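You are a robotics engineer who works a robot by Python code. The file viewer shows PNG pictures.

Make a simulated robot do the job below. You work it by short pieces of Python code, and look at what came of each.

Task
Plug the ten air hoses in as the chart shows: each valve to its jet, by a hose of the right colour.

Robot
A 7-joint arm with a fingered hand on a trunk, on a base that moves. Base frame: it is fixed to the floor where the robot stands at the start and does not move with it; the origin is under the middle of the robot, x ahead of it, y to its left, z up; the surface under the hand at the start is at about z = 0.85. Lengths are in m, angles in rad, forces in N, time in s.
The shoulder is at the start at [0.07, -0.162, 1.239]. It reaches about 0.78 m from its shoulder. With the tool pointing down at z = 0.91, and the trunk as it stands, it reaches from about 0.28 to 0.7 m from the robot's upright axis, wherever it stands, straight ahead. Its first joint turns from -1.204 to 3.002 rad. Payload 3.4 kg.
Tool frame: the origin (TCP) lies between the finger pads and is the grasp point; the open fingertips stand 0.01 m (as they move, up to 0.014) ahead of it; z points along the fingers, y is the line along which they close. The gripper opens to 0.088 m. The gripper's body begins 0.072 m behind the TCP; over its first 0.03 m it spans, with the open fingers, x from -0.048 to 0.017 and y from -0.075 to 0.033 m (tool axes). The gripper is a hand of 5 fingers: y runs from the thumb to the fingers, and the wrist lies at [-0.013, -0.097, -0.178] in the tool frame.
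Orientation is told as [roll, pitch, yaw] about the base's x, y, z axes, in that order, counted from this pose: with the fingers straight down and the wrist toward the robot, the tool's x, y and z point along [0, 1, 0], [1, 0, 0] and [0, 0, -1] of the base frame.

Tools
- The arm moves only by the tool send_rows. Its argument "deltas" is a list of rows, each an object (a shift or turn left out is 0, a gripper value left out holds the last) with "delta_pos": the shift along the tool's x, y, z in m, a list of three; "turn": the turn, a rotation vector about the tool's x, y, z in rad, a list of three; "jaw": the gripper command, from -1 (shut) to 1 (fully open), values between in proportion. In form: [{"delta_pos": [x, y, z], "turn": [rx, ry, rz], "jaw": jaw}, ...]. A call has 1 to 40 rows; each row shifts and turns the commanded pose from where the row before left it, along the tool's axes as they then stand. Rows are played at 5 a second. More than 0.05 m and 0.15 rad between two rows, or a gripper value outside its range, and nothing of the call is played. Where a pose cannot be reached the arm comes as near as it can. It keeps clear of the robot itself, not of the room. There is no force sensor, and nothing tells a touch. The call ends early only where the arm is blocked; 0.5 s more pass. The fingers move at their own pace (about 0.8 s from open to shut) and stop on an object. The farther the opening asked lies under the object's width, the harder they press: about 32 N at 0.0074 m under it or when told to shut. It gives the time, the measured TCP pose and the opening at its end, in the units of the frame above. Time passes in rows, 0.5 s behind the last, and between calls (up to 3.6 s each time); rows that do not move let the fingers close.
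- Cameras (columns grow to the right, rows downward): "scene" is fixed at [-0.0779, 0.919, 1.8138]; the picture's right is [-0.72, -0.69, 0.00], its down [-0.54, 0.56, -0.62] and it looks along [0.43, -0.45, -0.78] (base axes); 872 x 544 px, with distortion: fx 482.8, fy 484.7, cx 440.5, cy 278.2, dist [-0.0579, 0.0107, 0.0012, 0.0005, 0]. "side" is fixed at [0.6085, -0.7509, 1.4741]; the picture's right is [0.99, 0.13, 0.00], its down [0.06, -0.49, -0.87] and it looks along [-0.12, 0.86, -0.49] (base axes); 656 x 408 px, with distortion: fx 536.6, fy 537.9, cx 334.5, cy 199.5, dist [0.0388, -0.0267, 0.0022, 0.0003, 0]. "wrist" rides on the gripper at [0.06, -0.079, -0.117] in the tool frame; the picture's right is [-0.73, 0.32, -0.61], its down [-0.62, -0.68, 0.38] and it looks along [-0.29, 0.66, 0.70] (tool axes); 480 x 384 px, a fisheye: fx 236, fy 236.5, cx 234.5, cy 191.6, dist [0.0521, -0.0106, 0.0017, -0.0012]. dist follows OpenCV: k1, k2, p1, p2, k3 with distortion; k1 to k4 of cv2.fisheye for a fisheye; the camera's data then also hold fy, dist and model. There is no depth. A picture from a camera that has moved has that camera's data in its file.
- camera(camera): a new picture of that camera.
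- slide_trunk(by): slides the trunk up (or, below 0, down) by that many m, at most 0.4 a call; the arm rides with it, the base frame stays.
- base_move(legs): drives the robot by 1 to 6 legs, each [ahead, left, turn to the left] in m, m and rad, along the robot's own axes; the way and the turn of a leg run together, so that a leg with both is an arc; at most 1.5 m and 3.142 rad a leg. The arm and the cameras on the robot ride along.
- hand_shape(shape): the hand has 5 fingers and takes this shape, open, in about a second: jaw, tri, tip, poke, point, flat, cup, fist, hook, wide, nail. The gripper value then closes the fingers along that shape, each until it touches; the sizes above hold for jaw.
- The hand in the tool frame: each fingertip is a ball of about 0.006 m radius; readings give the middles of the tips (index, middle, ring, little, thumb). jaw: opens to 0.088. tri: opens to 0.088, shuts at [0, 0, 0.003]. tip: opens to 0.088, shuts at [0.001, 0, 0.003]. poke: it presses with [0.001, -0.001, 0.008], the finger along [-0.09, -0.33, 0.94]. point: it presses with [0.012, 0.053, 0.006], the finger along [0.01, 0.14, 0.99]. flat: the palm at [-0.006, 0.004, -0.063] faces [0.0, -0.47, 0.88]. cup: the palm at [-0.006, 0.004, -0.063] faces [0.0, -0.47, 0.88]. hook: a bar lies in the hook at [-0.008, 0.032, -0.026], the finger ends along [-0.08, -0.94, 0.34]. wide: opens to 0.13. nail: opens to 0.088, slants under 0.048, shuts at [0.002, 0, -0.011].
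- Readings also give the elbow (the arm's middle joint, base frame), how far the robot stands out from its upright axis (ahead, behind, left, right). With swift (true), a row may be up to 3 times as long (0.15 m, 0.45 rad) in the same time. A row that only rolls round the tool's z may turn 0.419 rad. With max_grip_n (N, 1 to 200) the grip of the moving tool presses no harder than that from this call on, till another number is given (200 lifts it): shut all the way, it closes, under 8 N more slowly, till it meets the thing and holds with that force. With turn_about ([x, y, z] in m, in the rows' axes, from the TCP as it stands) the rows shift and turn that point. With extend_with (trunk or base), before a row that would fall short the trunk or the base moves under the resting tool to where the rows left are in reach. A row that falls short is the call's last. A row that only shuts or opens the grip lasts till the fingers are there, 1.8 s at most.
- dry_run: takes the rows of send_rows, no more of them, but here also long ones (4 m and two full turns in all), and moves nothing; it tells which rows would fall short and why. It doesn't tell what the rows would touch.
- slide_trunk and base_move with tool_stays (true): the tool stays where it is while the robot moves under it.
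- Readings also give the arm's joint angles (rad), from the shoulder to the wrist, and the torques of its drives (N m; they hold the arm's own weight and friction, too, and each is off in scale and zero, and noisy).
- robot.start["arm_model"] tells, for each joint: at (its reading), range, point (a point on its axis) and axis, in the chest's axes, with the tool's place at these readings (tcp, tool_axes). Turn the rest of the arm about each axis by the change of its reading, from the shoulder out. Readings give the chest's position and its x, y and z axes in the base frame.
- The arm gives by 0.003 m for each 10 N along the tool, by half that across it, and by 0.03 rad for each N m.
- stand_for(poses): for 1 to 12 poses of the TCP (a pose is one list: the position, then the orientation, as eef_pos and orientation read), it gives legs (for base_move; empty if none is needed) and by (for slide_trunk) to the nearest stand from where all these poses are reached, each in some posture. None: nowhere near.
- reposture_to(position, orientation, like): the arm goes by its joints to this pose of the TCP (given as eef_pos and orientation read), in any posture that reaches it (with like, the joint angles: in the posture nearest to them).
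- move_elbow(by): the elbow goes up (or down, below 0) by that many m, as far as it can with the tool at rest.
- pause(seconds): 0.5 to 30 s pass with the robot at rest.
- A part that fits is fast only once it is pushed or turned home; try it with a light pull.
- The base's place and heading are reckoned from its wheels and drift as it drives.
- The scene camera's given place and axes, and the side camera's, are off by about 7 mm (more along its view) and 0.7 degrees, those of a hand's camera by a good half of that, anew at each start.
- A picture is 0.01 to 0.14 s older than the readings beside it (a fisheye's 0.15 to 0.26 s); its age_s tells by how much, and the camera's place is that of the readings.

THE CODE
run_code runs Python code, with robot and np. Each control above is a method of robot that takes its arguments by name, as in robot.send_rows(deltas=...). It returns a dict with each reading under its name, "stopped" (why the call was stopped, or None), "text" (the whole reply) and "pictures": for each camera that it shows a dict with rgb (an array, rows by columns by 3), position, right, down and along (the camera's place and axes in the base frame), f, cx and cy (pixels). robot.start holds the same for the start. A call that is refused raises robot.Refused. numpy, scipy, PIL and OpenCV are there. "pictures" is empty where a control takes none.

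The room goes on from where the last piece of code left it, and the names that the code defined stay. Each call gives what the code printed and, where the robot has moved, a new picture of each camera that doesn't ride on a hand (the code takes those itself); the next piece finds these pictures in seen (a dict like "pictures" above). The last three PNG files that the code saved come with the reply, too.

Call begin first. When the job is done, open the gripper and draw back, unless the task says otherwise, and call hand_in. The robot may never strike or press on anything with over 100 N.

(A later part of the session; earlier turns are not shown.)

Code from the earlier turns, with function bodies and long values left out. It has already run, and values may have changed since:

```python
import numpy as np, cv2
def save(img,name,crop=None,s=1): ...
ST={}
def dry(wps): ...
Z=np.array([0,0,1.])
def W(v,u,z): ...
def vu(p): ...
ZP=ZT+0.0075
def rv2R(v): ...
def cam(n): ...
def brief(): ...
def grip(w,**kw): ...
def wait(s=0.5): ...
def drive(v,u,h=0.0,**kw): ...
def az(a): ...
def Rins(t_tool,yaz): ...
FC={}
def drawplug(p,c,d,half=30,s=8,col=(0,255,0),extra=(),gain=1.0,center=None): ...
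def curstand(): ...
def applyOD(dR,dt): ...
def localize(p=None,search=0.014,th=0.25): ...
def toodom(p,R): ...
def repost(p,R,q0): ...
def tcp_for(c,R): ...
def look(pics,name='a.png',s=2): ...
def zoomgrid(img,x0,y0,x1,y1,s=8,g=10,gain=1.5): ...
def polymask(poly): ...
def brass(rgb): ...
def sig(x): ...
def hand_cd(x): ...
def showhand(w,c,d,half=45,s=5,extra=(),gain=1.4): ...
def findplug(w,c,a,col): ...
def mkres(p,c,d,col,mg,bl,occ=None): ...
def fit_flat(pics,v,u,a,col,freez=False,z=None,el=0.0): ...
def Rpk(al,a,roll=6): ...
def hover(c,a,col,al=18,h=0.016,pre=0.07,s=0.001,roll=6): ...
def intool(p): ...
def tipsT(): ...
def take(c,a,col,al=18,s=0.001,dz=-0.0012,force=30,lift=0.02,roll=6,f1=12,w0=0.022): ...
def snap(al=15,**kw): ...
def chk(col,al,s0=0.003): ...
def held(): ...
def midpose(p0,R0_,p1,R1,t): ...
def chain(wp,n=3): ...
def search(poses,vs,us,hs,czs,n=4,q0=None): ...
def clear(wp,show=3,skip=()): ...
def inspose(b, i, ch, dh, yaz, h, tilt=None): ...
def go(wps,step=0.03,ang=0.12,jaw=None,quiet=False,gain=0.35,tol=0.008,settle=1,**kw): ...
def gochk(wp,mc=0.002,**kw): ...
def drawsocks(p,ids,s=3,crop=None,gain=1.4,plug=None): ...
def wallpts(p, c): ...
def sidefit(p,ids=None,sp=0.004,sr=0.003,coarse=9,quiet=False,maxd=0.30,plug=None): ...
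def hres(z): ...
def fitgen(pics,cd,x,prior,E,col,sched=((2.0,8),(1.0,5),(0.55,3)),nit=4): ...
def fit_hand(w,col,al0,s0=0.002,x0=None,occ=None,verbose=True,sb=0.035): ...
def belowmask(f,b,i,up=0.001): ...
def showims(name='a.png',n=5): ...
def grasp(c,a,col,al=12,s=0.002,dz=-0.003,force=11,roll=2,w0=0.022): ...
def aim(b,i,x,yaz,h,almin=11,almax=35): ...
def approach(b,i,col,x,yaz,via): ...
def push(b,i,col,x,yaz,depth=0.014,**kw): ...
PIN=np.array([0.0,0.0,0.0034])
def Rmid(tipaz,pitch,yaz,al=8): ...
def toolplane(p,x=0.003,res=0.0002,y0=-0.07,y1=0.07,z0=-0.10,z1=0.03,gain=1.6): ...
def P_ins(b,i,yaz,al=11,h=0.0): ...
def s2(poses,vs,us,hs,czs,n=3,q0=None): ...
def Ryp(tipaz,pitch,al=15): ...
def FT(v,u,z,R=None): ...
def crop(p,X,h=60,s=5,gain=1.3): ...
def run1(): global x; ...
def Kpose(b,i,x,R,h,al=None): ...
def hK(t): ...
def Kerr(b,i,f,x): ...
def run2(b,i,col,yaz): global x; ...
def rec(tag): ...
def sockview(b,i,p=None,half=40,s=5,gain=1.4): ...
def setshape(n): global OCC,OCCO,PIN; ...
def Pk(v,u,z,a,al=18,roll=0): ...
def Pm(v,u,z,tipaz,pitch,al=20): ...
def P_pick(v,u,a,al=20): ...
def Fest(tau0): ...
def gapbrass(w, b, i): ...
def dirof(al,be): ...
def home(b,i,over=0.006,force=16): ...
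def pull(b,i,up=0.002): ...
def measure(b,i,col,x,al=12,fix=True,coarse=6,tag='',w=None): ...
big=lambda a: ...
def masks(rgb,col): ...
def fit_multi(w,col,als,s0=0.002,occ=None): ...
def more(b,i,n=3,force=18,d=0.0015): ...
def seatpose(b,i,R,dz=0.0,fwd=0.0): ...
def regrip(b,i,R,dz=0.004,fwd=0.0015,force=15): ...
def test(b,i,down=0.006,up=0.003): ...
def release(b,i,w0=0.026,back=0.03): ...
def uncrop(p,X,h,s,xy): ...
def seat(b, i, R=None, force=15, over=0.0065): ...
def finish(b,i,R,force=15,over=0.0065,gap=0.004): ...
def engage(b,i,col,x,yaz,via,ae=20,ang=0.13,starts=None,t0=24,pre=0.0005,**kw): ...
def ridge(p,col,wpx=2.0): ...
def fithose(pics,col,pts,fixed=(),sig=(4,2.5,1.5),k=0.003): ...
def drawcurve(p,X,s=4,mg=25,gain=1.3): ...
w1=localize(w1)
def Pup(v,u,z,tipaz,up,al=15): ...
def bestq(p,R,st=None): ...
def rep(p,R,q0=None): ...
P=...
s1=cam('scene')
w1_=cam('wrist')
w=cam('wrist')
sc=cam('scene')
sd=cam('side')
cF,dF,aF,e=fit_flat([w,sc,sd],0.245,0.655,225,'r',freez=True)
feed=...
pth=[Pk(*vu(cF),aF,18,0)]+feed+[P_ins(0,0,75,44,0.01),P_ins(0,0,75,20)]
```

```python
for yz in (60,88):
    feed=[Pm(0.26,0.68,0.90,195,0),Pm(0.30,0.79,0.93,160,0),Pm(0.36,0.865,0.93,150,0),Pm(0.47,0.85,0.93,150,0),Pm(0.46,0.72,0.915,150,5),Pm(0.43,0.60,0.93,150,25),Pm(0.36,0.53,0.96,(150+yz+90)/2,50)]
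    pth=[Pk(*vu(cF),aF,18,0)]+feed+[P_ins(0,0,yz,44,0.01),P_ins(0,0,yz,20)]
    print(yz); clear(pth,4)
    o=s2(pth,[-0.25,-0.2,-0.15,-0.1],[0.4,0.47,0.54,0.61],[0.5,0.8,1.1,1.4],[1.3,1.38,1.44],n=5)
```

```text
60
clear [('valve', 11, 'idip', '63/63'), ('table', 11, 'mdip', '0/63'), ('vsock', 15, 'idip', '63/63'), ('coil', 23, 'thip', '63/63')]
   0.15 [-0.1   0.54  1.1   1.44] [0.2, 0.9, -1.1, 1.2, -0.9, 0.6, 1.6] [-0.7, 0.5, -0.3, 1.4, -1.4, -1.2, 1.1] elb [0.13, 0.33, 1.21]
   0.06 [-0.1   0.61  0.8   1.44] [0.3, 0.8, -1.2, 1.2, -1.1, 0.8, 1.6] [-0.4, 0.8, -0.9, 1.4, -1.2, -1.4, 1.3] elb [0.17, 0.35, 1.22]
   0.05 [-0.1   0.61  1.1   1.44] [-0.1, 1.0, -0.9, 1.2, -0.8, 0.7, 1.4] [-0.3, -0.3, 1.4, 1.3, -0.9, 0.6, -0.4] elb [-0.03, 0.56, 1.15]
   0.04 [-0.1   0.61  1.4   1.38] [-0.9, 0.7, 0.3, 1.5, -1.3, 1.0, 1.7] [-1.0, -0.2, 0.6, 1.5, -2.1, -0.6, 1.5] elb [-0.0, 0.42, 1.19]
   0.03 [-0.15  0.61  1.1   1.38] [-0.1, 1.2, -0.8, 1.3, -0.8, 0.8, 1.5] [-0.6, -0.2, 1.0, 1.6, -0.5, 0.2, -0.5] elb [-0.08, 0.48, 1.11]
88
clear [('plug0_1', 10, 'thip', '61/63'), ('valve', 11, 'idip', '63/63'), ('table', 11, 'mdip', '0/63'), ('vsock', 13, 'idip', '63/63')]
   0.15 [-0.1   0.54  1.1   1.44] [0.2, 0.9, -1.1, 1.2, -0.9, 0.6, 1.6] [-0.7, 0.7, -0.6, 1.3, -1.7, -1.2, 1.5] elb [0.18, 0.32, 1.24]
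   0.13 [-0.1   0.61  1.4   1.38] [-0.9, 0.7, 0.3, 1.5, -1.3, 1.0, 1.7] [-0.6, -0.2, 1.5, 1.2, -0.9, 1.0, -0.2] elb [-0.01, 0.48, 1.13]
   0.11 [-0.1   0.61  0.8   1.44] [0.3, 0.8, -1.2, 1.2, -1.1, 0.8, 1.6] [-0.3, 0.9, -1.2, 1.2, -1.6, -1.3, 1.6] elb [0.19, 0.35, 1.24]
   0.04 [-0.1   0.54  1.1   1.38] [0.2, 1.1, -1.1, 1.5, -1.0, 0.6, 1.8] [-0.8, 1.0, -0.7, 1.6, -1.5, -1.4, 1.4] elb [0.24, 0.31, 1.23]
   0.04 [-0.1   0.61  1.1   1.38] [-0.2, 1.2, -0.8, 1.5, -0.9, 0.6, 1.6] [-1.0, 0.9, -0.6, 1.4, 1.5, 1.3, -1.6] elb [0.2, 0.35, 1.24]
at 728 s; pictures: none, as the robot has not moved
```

```python
fA=[Pm(0.26,0.68,0.90,195,0),Pm(0.30,0.79,0.93,160,0),Pm(0.35,0.865,0.93,140,0),Pm(0.46,0.85,0.92,135,0)]
fB=[Pm(0.45,0.65,0.92,135,0),Pm(0.39,0.60,0.93,150,15),Pm(0.335,0.53,0.96,170,45)]
o=s2([Pk(*vu(cF),aF,18,0)]+fA,[-0.15,-0.1,-0.05],[0.55,0.61],[0.8,1.0,1.2,1.4],[1.35,1.44],n=4)
o=s2(fB+[P_ins(0,0,85,44,0.01),P_ins(0,0,85,20)],[-0.15,-0.1],[0.3,0.35,0.41],[0.8,1.0,1.2],[1.35,1.44],n=4)
```

```text
0.85 [-0.1   0.61  1.2   1.44] [-0.0, 1.1, -1.2, 1.2, -0.3, 0.6, 1.1] [0.5, 1.1, -1.3, 1.0, 0.6, 0.1, 1.4] elb [0.35, 0.6, 1.29]
   0.82 [-0.05  0.55  1.2   1.44] [0.0, 1.0, -1.1, 1.4, -0.8, 0.4, 1.5] [0.5, 1.0, -1.4, 1.2, 0.0, -0.1, 2.0] elb [0.39, 0.56, 1.28]
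   0.81 [-0.1   0.55  1.2   1.44] [0.0, 1.0, -1.0, 1.2, -0.8, 0.6, 1.5] [0.6, 0.9, -1.5, 0.9, -0.1, 0.1, 2.1] elb [0.34, 0.59, 1.28]
   0.79 [-0.05  0.61  1.    1.44] [0.1, 1.0, -1.1, 1.4, -1.0, 0.5, 1.6] [0.7, 0.9, -1.6, 1.2, -0.2, -0.1, 2.2] elb [0.39, 0.57, 1.29]
   0.4 [-0.15  0.41  1.2   1.44] [0.6, 1.0, -1.6, 0.7, 0.4, 0.3, 1.7] [-0.5, 0.7, -0.5, 1.3, -1.5, -1.0, 1.2] elb [0.16, 0.25, 1.21]
   0.37 [-0.1   0.41  1.2   1.44] [0.4, 1.1, -1.2, 1.1, 0.5, 0.0, 1.4] [-0.6, 0.6, -0.4, 1.4, -1.5, -1.0, 1.1] elb [0.17, 0.24, 1.21]
   0.36 [-0.1   0.41  1.    1.44] [0.8, 0.9, -1.8, 1.0, 0.9, 0.1, 1.1] [-0.4, 0.7, -0.7, 1.4, -1.4, -1.1, 1.0] elb [0.18, 0.22, 1.2]
   0.33 [-0.1   0.35  1.2   1.44] [0.7, 1.0, -1.6, 0.9, 0.9, 0.1, 1.2] [-0.4, 0.6, -0.6, 1.4, -1.4, -1.1, 1.0] elb [0.19, 0.22, 1.19]
at 728 s; pictures: none, as the robot has not moved
```

```python
src='''
def enter(b,i,col,x,yaz,via,ae=20,tries=3,**kw):
    for k in range(tries):
        ok,x=engage(b,i,col,x,yaz,via if k==0 else [],ae=ae,**kw)
        if ok: return True,x
        go([(ST['p']+0.010*Z,ST['R'])],step=0.006,quiet=True,settle=0,gain=0); print('   not in; lifted')
        if x[0]<-0.006 or ST['r']['grip_width']<0.006: break
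    return False,x
'''
open('/workdir/runs/start0/lib27.py','w').write(src); exec(src)
ims=[]
gochk([FT(0.40,0.62,1.03)],quiet=True); setshape('tip'); grip(0.024)
drive(-0.11,0.60,1.2,tool_stays=True)
rep(*Pk(0.27,0.66,1.0,aF,18,0),[0.0,1.2,-1.1,1.5,-0.4,0.5,1.3])
gochk([Pk(0.2475,0.6664,0.93,aF,18,0)]); wait(0.5); w=cam('wrist'); c,d,a,e=findplug(w,cF,aF,'r'); print(vu(c),a,e)
c,a,e,w=hover(c,a,'r',al=18,h=0.02,pre=0,s=0.003,roll=-3); ims.append(drawplug(w,c,az(a),40,4,gain=1.4))
showims(); look([w],'b.png',2); print(dry([Pk(*vu(c),a,18,0)]+fA)[:200])
```

```text
drive t736 vuz[0.3601, 0.5864, 1.0402] w0.0245 q[0.4, 1.85, -1.79, 2.07, -0.5, -0.44, 2.82] elb[0.34, 0.47, 1.49] base[-0.106, 0.604, 1.198] cz1.439 
like [-0.05  1.56 -1.14  1.76 -0.19  0.49  1.15] 0.76
repost t738 vuz[0.2694, 0.6608, 1.0033] w0.0245 q[0.43, 1.57, -1.62, 1.77, -0.21, 0.48, 1.18] elb[0.36, 0.5, 1.41] base[-0.106, 0.604, 1.198] cz1.439 
t739 vuz[0.2493, 0.6703, 0.9319] w0.0245 q[0.34, 1.35, -1.61, 1.59, -0.06, 0.41, 1.0] elb[0.35, 0.53, 1.35] base[-0.106, 0.604, 1.198] cz1.439  err [ 1.3  2.9 -1. ] 0.008
[0.2456 0.6644 0.8578] 209.11576724343303 0.1577021693011111
t741 vuz[0.2479, 0.6654, 0.8798] w0.0245 q[0.33, 1.19, -1.63, 1.38, -0.09, 0.44, 1.0] elb[0.34, 0.55, 1.3] base[-0.106, 0.604, 1.198] cz1.439  err [-0.7 -1.6 -0.8] 0.006
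plug [0.248  0.6626 0.8578] 208.3 res 0.074 moved [ 2.4 -1.9 -0. ]
every row is in reach
fingertips at the last pose, as now bent (base frame): [[0.325, 0.929, 0.92], [0.33, 0.9, 0.958], [0.341, 0.888, 0.959], [0.35, 0.881, 0.961], [0.305, 0.9, 0.92]]
at 741 s; pictures: scene, side, a.png, b.png
```

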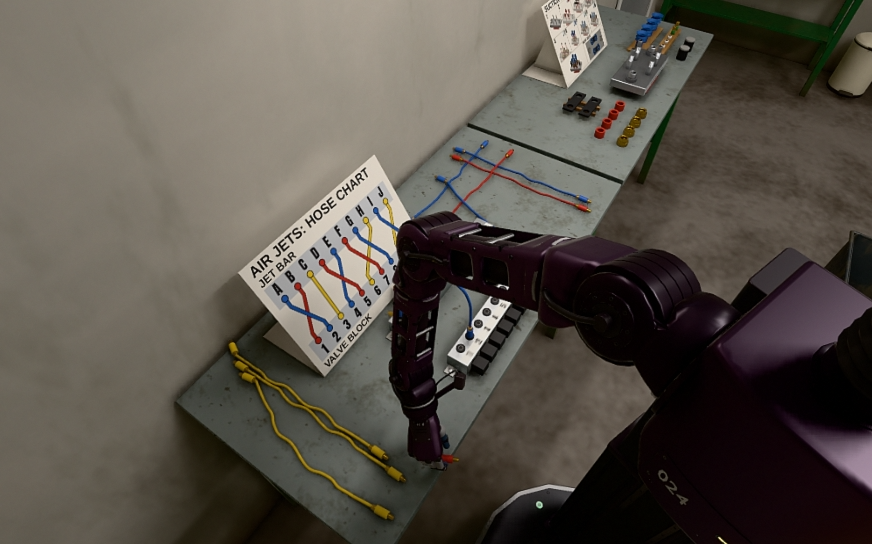

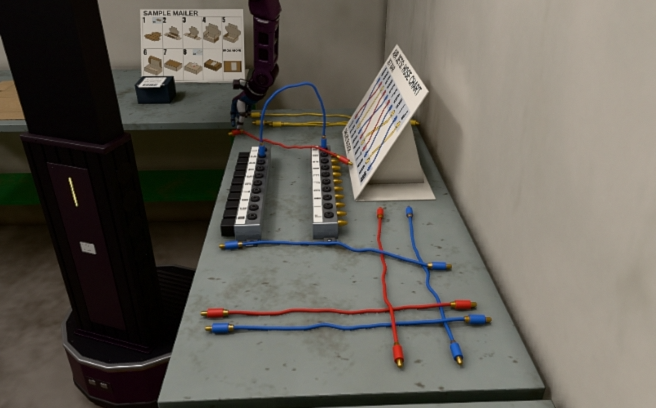

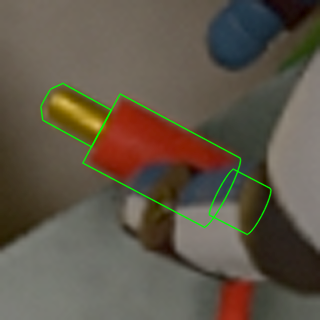

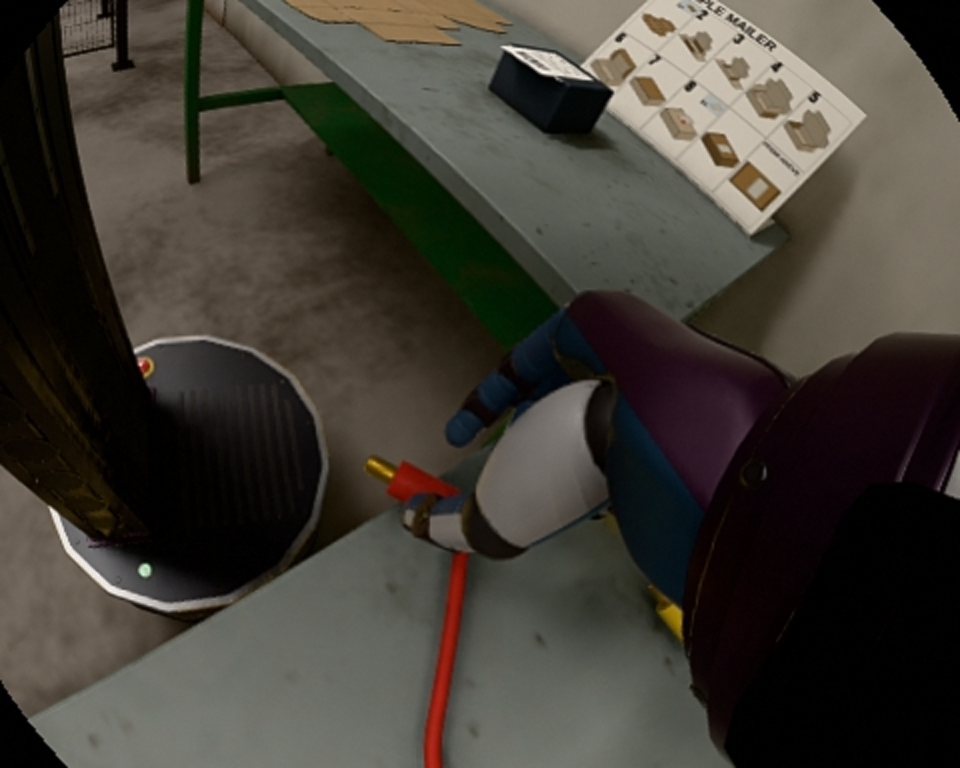

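```python
ims=[]
try:
    ok,x=grasp(c,a,'r',al=18,s=0.001,dz=-0.001,force=11,roll=-3,w0=0.023); print(ok)
    assert ST['r']['grip_width']>0.008 and ST['he']<0.25
    go(fA[:3],step=0.025); s1=cam('side')
    go(fA[3:],step=0.025); s2_=cam('side'); w,ch,dh,x=chk('r',18)
    ims+=[crop(s,W(0.45,0.45,0.87),50,4) for s in (s1,s2_)]
finally: showims()
```

```text
hand s,n,y [ 0.4 -3.3  0.2] al,be [20.9  0.1] res 0.065 w 0.0064
   t744.8 [[-0.2, 11.4, 3.3], [-6.7, -1.6, -47.3], [0.7, -10.5, 2.7]]
False
Traceback (most recent call last):
  File "code131", line 4, in <module>
    assert ST['r']['grip_width']>0.008 and ST['he']<0.25
           ^^^^^^^^^^^^^^^^^^^^^^^^^^^^^^^^^^^^^^^^^^^^^
AssertionError
at 745 s; pictures: scene, side, a.png
```

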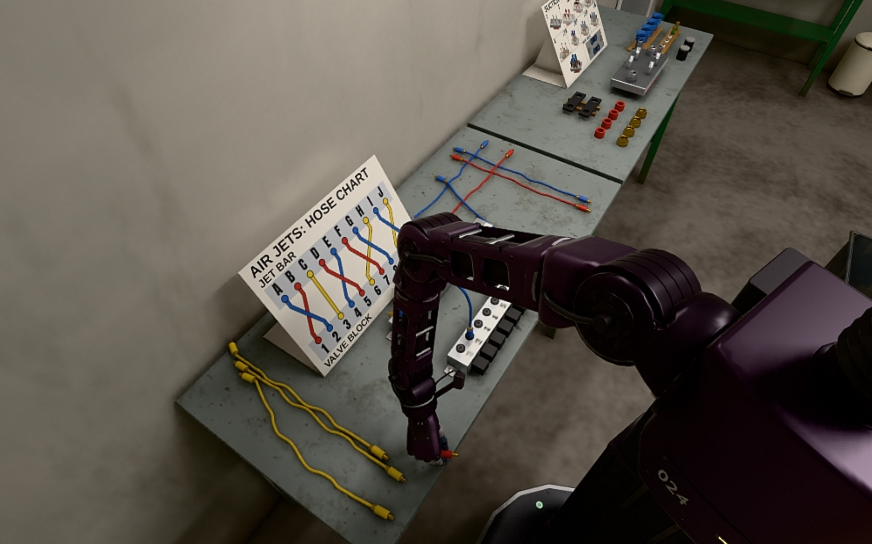

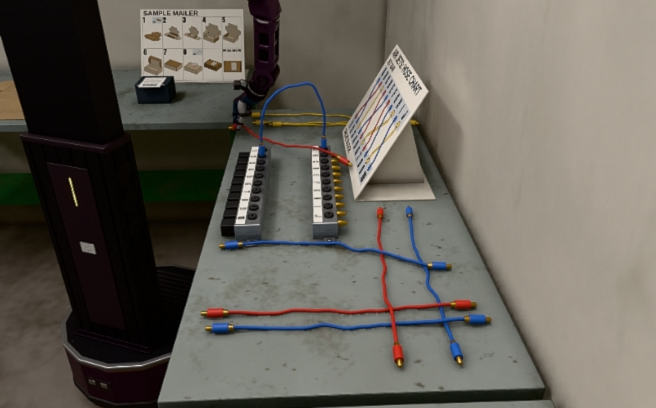

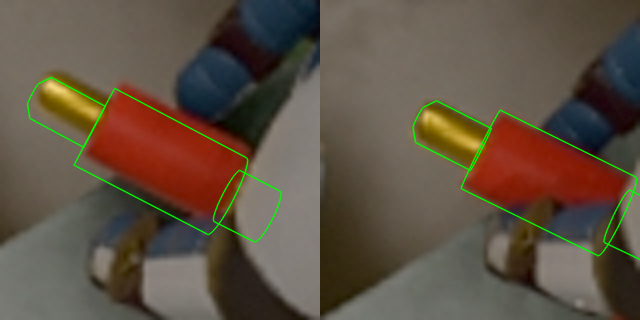

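```python
ims=[]
for fn in ('lib24','lib27'): exec(open('/workdir/runs/start0/%s.py'%fn).read().replace("'grip_width']>0.006","'grip_width']>0.003").replace("'grip_width']<0.006","'grip_width']<0.003"))
try:
    go(fA[:3],step=0.03,max_grip_n=9); s1=cam('side')
    go(fA[3:],step=0.03); s2_=cam('side'); w,ch,dh,x=chk('r',18,0.0)
    ims+=[crop(s,W(0.45,0.45,0.87),50,4) for s in (s1,s2_)]
finally: showims()
```

```text
t748 vuz[0.3536, 0.8663, 0.9322] w0.0072 q[-0.05, 0.94, -0.53, 1.48, 0.57, -0.34, 0.96] elb[0.3, 0.53, 1.24] base[-0.106, 0.604, 1.198] cz1.438  err [ 2.5  1.5 -0.6] 0.007
t751 vuz[0.4579, 0.8495, 0.9232] w0.0068 q[0.66, 1.08, -1.64, 1.03, 1.15, 0.13, 0.99] elb[0.35, 0.61, 1.3] base[-0.106, 0.604, 1.198] cz1.438  err [-3.2 -0.2  0.4] 0.004
hand s,n,y [ 2.3 -3.3  0.2] al,be [13.6 -0.2] res 0.141 w 0.0068
at 751 s; pictures: scene, side, a.png
```

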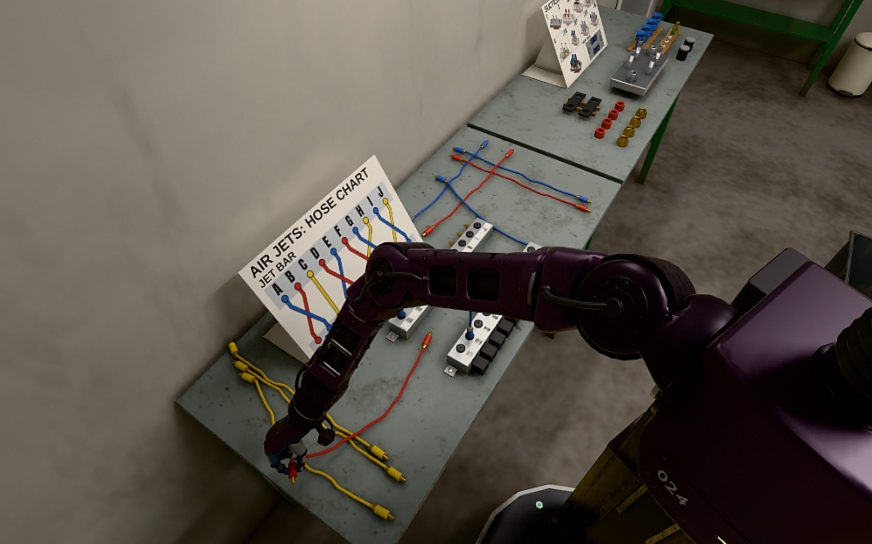

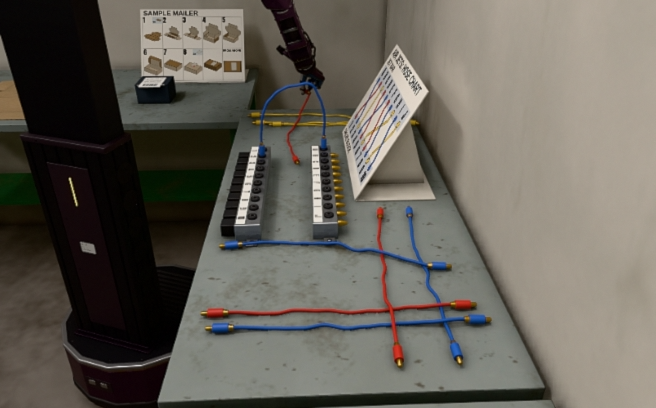

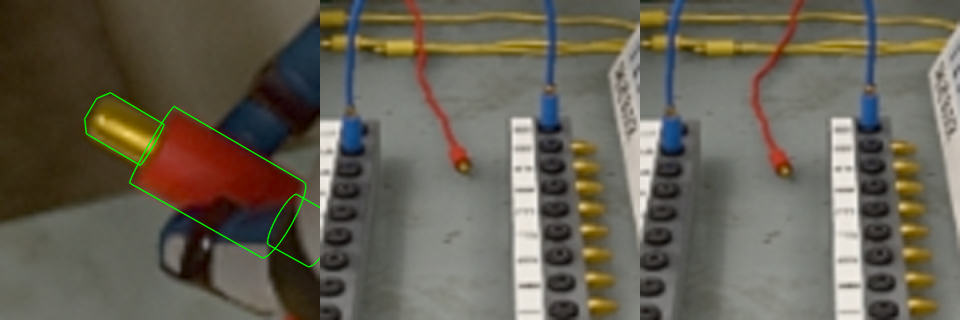

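```python
ims=[]
try:
    drive(-0.11,0.40,1.2); s1=cam('side'); ims.append(crop(s1,W(0.43,0.33,0.87),60,4))
    w,ch,dh,x=chk('r',14,0.002)
    assert ST['he']<0.25
    ok,x=enter(0,0,'r',x,85,fB[1:],ae=20,max_grip_n=11); print(ok)
    if ok: print(seat(0,0))
finally:
    showims(); w=cam('wrist'); look([w],'b.png',2); print(brief())
```

```text
drive t753 vuz[0.4538, 0.641, 0.9226] w0.0065 q[0.66, 1.08, -1.64, 1.03, 1.15, 0.13, 0.99] elb[0.34, 0.4, 1.3] base[-0.112, 0.398, 1.199] cz1.438 
hand s,n,y [ 2.3 -3.4  0.4] al,be [14.   2.2] res 0.086 w 0.0065
   hover t757.1 x [ 1.1 -2.5  0.3] [21.1  0.4] r0.09 tip [4.3 0.1 9.6] tilt [-17.   0.] ((54, 44), array([ 1.5,  0.4, -0.7]))
   near t758.3 x [ 1.4 -2.5  0.2] [20.2 -0.6] r0.10 tip [-3.1  0.1  4.6] tilt [-24.   1.] ((44, 36), array([0.7, 0.3, 0.1]))
   in t760.6 x [-6.8 -8.2  0.5] [42.6 -1.2] r0.19 tip [4.5 3.7 0.3] tilt [22. -3.] 
   K [2.9 3.8 4. ] [[9.0, 10.9, 4.4], [-7.3, -2.4, -48.5], [-2.9, -6.3, 2.1]] F [-5. -7. -2.] brass 136 wall 28.5
   not in; lifted
False
t762 vuz[0.3452, 0.4575, 0.9247] w0.0031 q[-0.66, 0.47, -0.19, 1.52, -1.6, -0.85, 1.03] elb[0.14, 0.21, 1.2] base[-0.11, 0.399, 1.199] cz1.439
at 762 s; pictures: scene, side, a.png, b.png
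```

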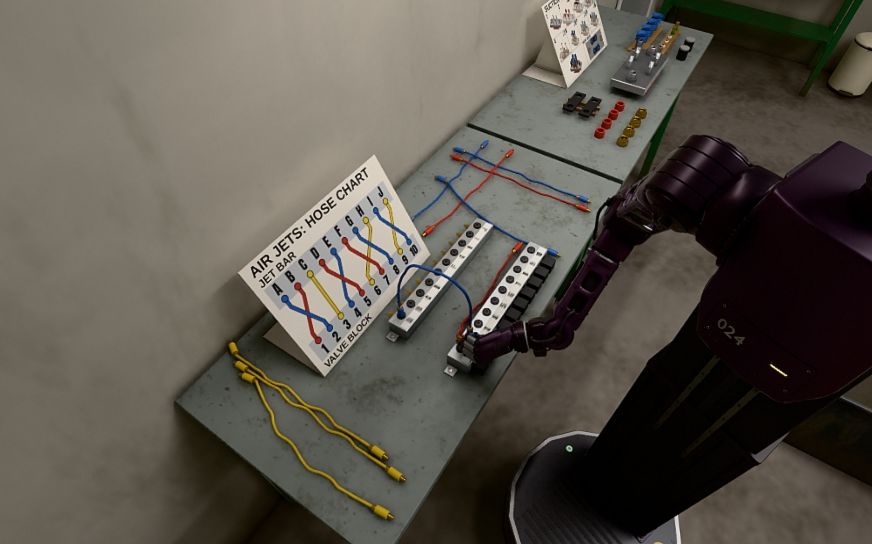

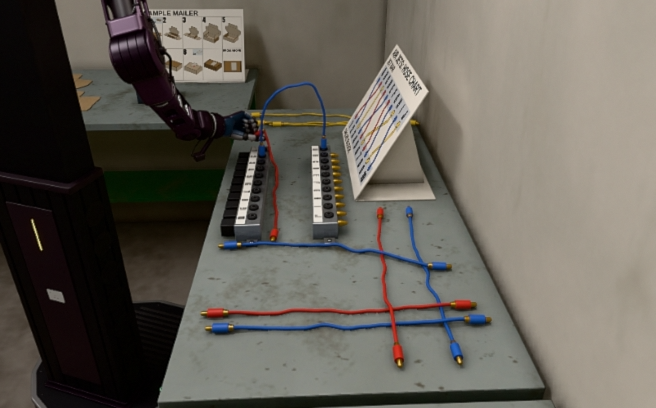

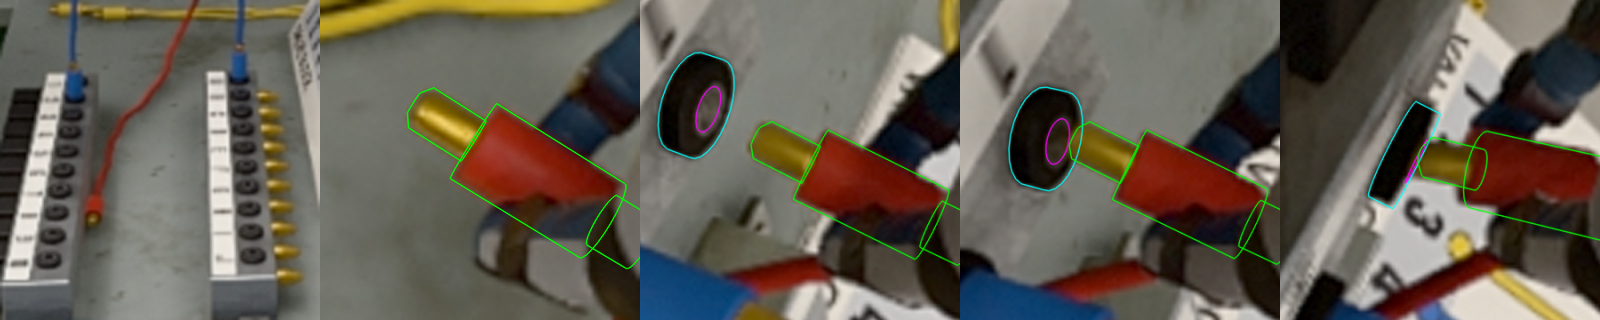

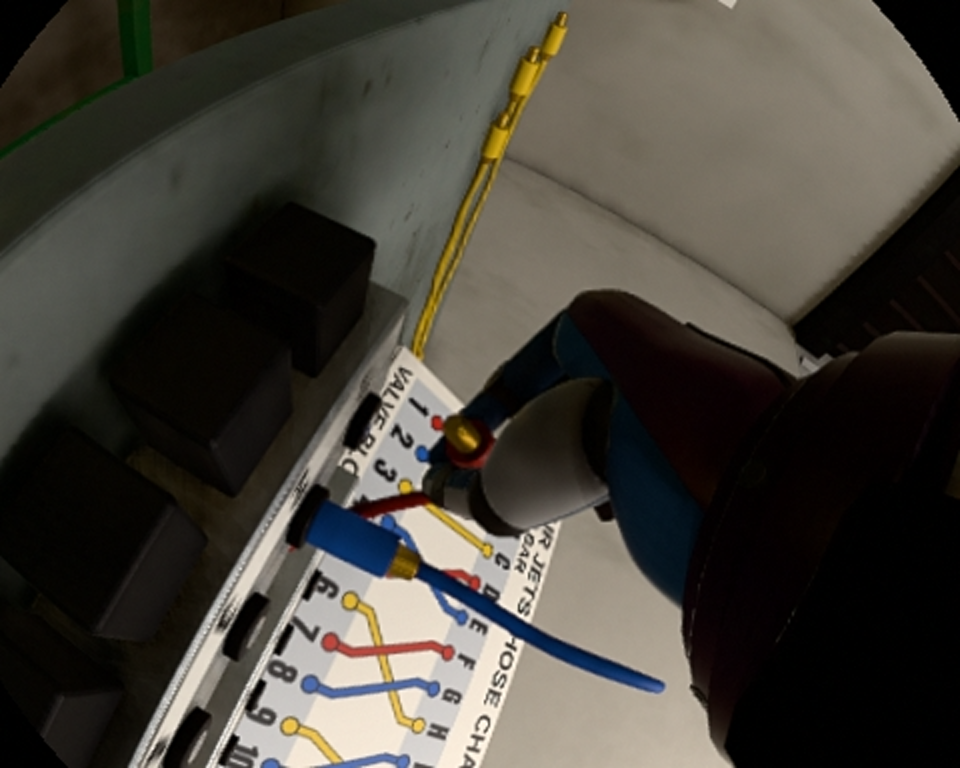

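```python
ims=[]
R=ST['R']
go([(ST['p']+W(0.02,0.03,0.015),R),Pm(0.40,0.54,0.93,170,50),Pm(0.41,0.555,0.885,150,10),Pm(0.41,0.56,0.866,145,0)],step=0.02,ang=0.15); w1=cam('wrist')
grip(0.03); go([Pm(0.41,0.57,0.93,145,0)],step=0.015); wait(0.5); w=cam('wrist'); w=localize(w); look([w1,w],'a.png',2)
```

```text
t766 vuz[0.4126, 0.5601, 0.868] w0.0021 q[0.26, 1.03, -1.32, 0.92, 0.68, 0.35, 1.16] elb[0.32, 0.36, 1.26] base[-0.11, 0.399, 1.199] cz1.438  err [ 1.4  0.2 -0.8] 0.003
t769 vuz[0.4113, 0.5688, 0.9309] w0.0308 q[0.15, 1.24, -1.12, 1.3, 0.79, 0.16, 1.02] elb[0.34, 0.33, 1.32] base[-0.11, 0.399, 1.199] cz1.438  err [ 0.1 -1.1 -1.9] 0.006
localize: too few sockets 0
at 770 s; pictures: scene, side, a.png
```

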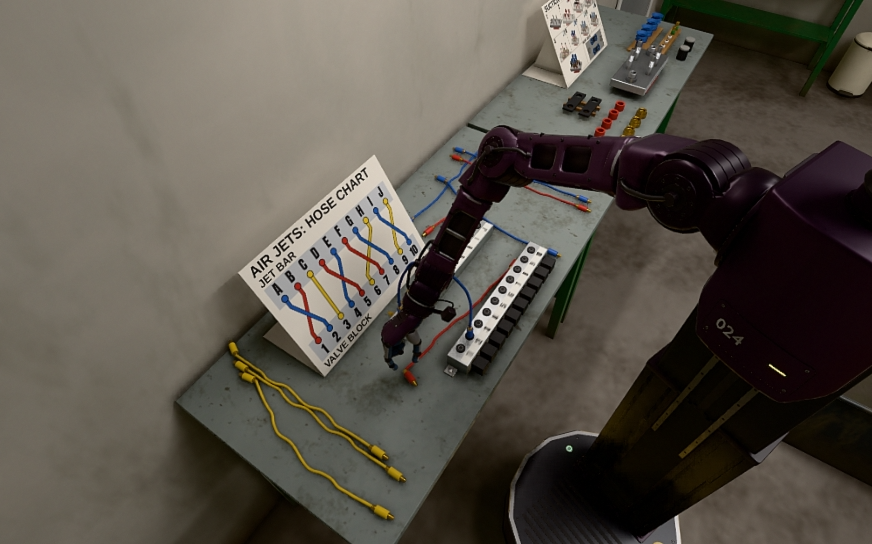

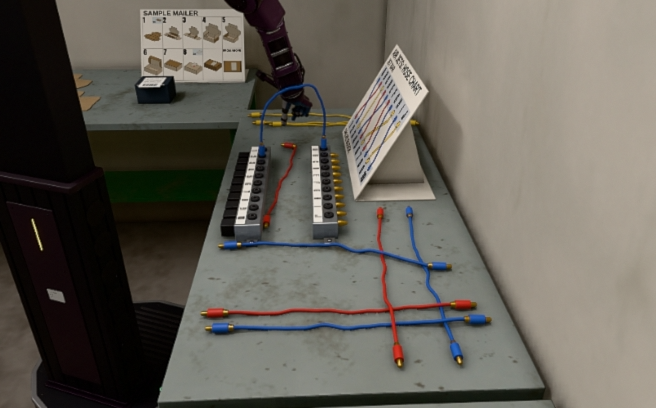

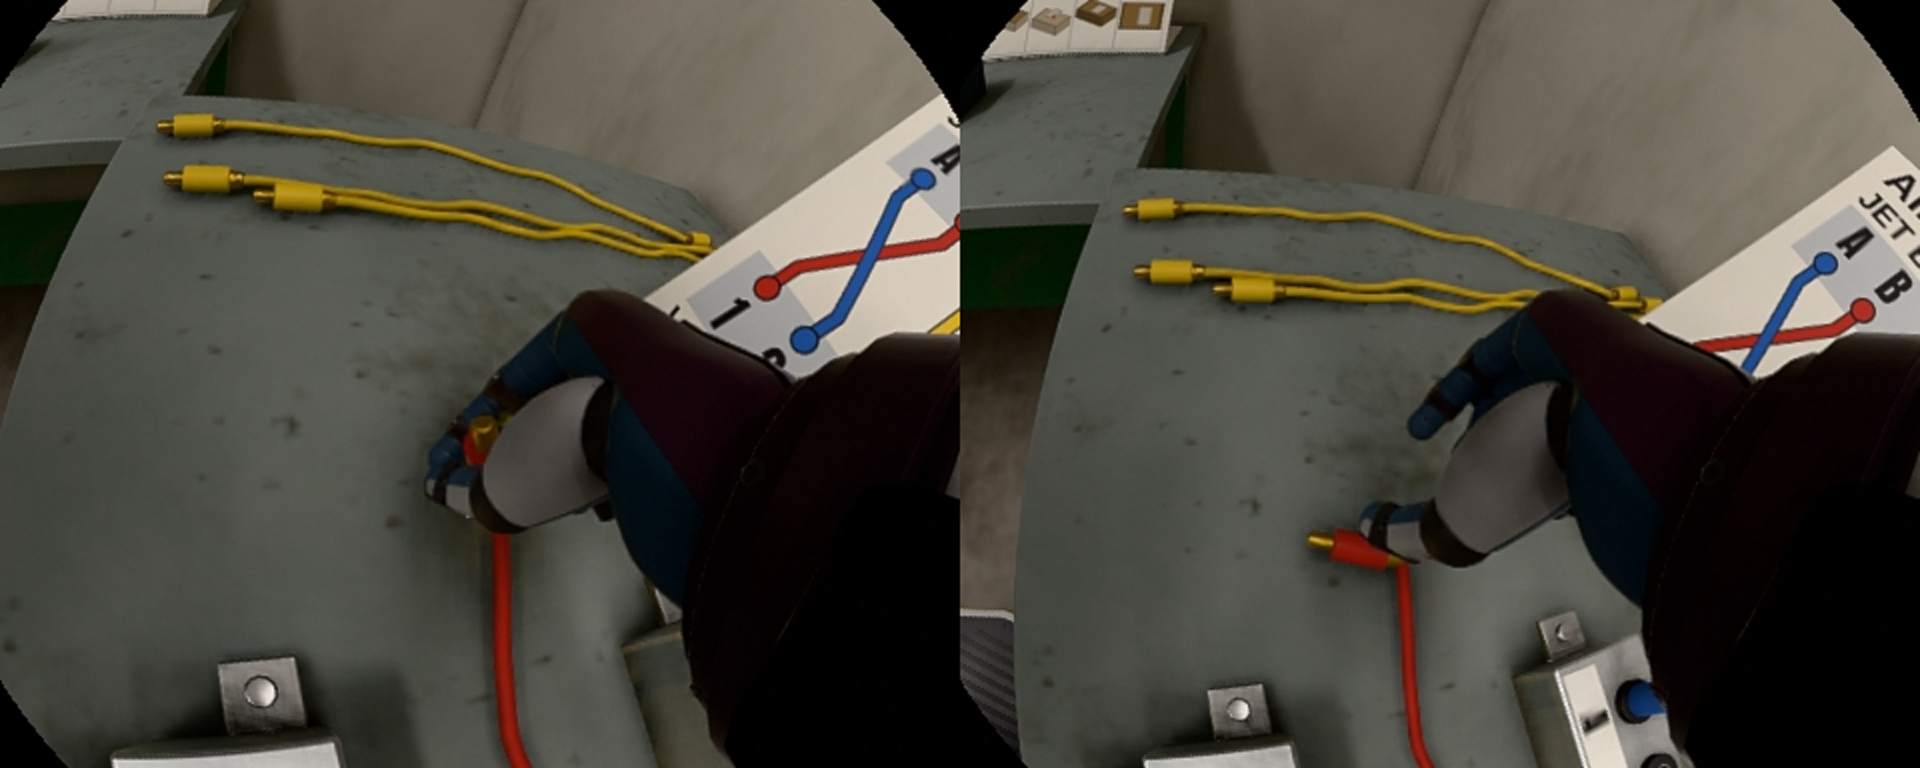

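```python
cF,dF,aF,e=findplug(w,W(0.40,0.55,ZP),165,'r'); print(vu(cF),aF,e)
grip(0.013,max_grip_n=10)
gochk([Pm(0.40,0.62,1.0,150,10)],quiet=True)
R=Rins(dirof(0.0,0),95); Rv=rv2R(az(20)*0.0)@R
rep(W(0.30,0.68,1.40),R); wait(0.5)
w=cam('wrist'); sc=cam('scene'); print(tipsT(),vu(sc['position']-ST['p']))
save(np.hstack([toolplane(w,0.001),toolplane(sc,0.001)]),'a.png'); save(crop(sc,ST['p'],90,6),'b.png')
```

```text
[0.4088 0.5616 0.8578] 159.52614509993398 0.14209833129599428
Traceback (most recent call last):
  File "code135", line 5, in <module>
    rep(W(0.30,0.68,1.40),R); wait(0.5)
    ~~~^^^^^^^^^^^^^^^^^^^^^
AssertionError: ('unreachable', np.float64(-3.271158986096159))
at 772 s; pictures: scene, side
```

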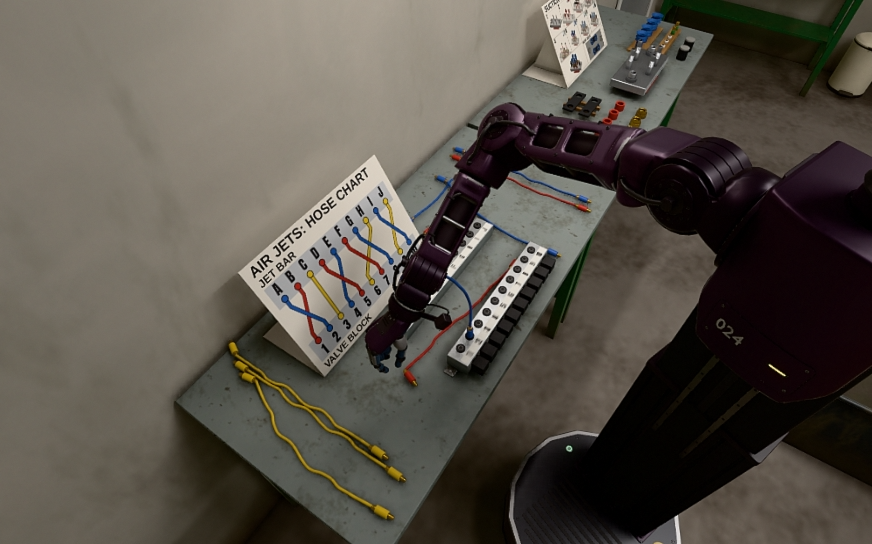

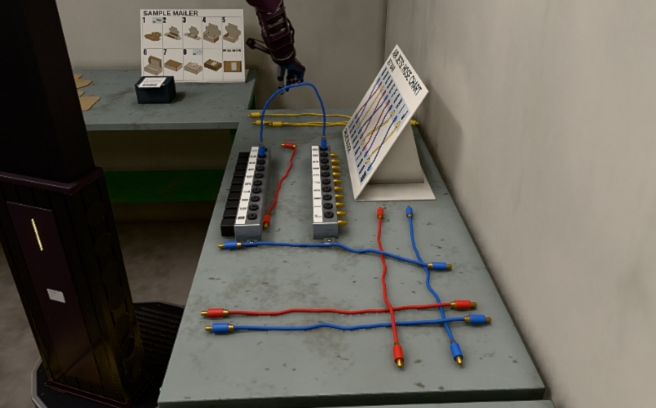

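```python
scp=FC['scene'][0]; best=None
for P0 in (W(0.42,0.75,1.35),W(0.45,0.80,1.25),W(0.40,0.85,1.35)):
    xd=(scp-P0)/np.linalg.norm(scp-P0)
    for za in range(0,140,20):
        zd=az(za)-xd*(az(za)@xd); zd/=np.linalg.norm(zd); R=np.c_[xd,np.cross(zd,xd),zd]
        s_,q=bestq(P0,R)
        if best is None or s_>best[0]: best=(s_,P0,R,q,za)
print(best[0],vu(best[1]),best[3].round(1),best[4])
gochk([Pm(0.40,0.66,1.08,150,10)],quiet=True)
rep(best[1],best[2],best[3]); wait(0.5)
w=cam('wrist'); sc=cam('scene'); print(tipsT())
save(np.hstack([toolplane(w,0.001),toolplane(sc,0.001)]),'a.png'); save(crop(sc,ST['p'],90,6),'b.png')
```

```text
0.9768456640855105 [0.45 0.8  1.25] [ 0.2  1.1 -0.3  1.5  0.3  0.   1.8] 120
like [ 0.19  1.12 -0.31  1.54  0.38  0.05  1.73] 0.98
repost t775 vuz[0.4502, 0.8007, 1.2505] w0.0128 q[0.23, 1.13, -0.35, 1.55, 0.67, 0.03, 1.44] elb[0.34, 0.36, 1.31] base[-0.11, 0.399, 1.199] cz1.437 
[[-0.8, 12.4, 2.6], [-6.5, -2.8, -39.0], [0.0, -12.9, 2.9]]
at 775 s; pictures: scene, side, a.png, b.png
```

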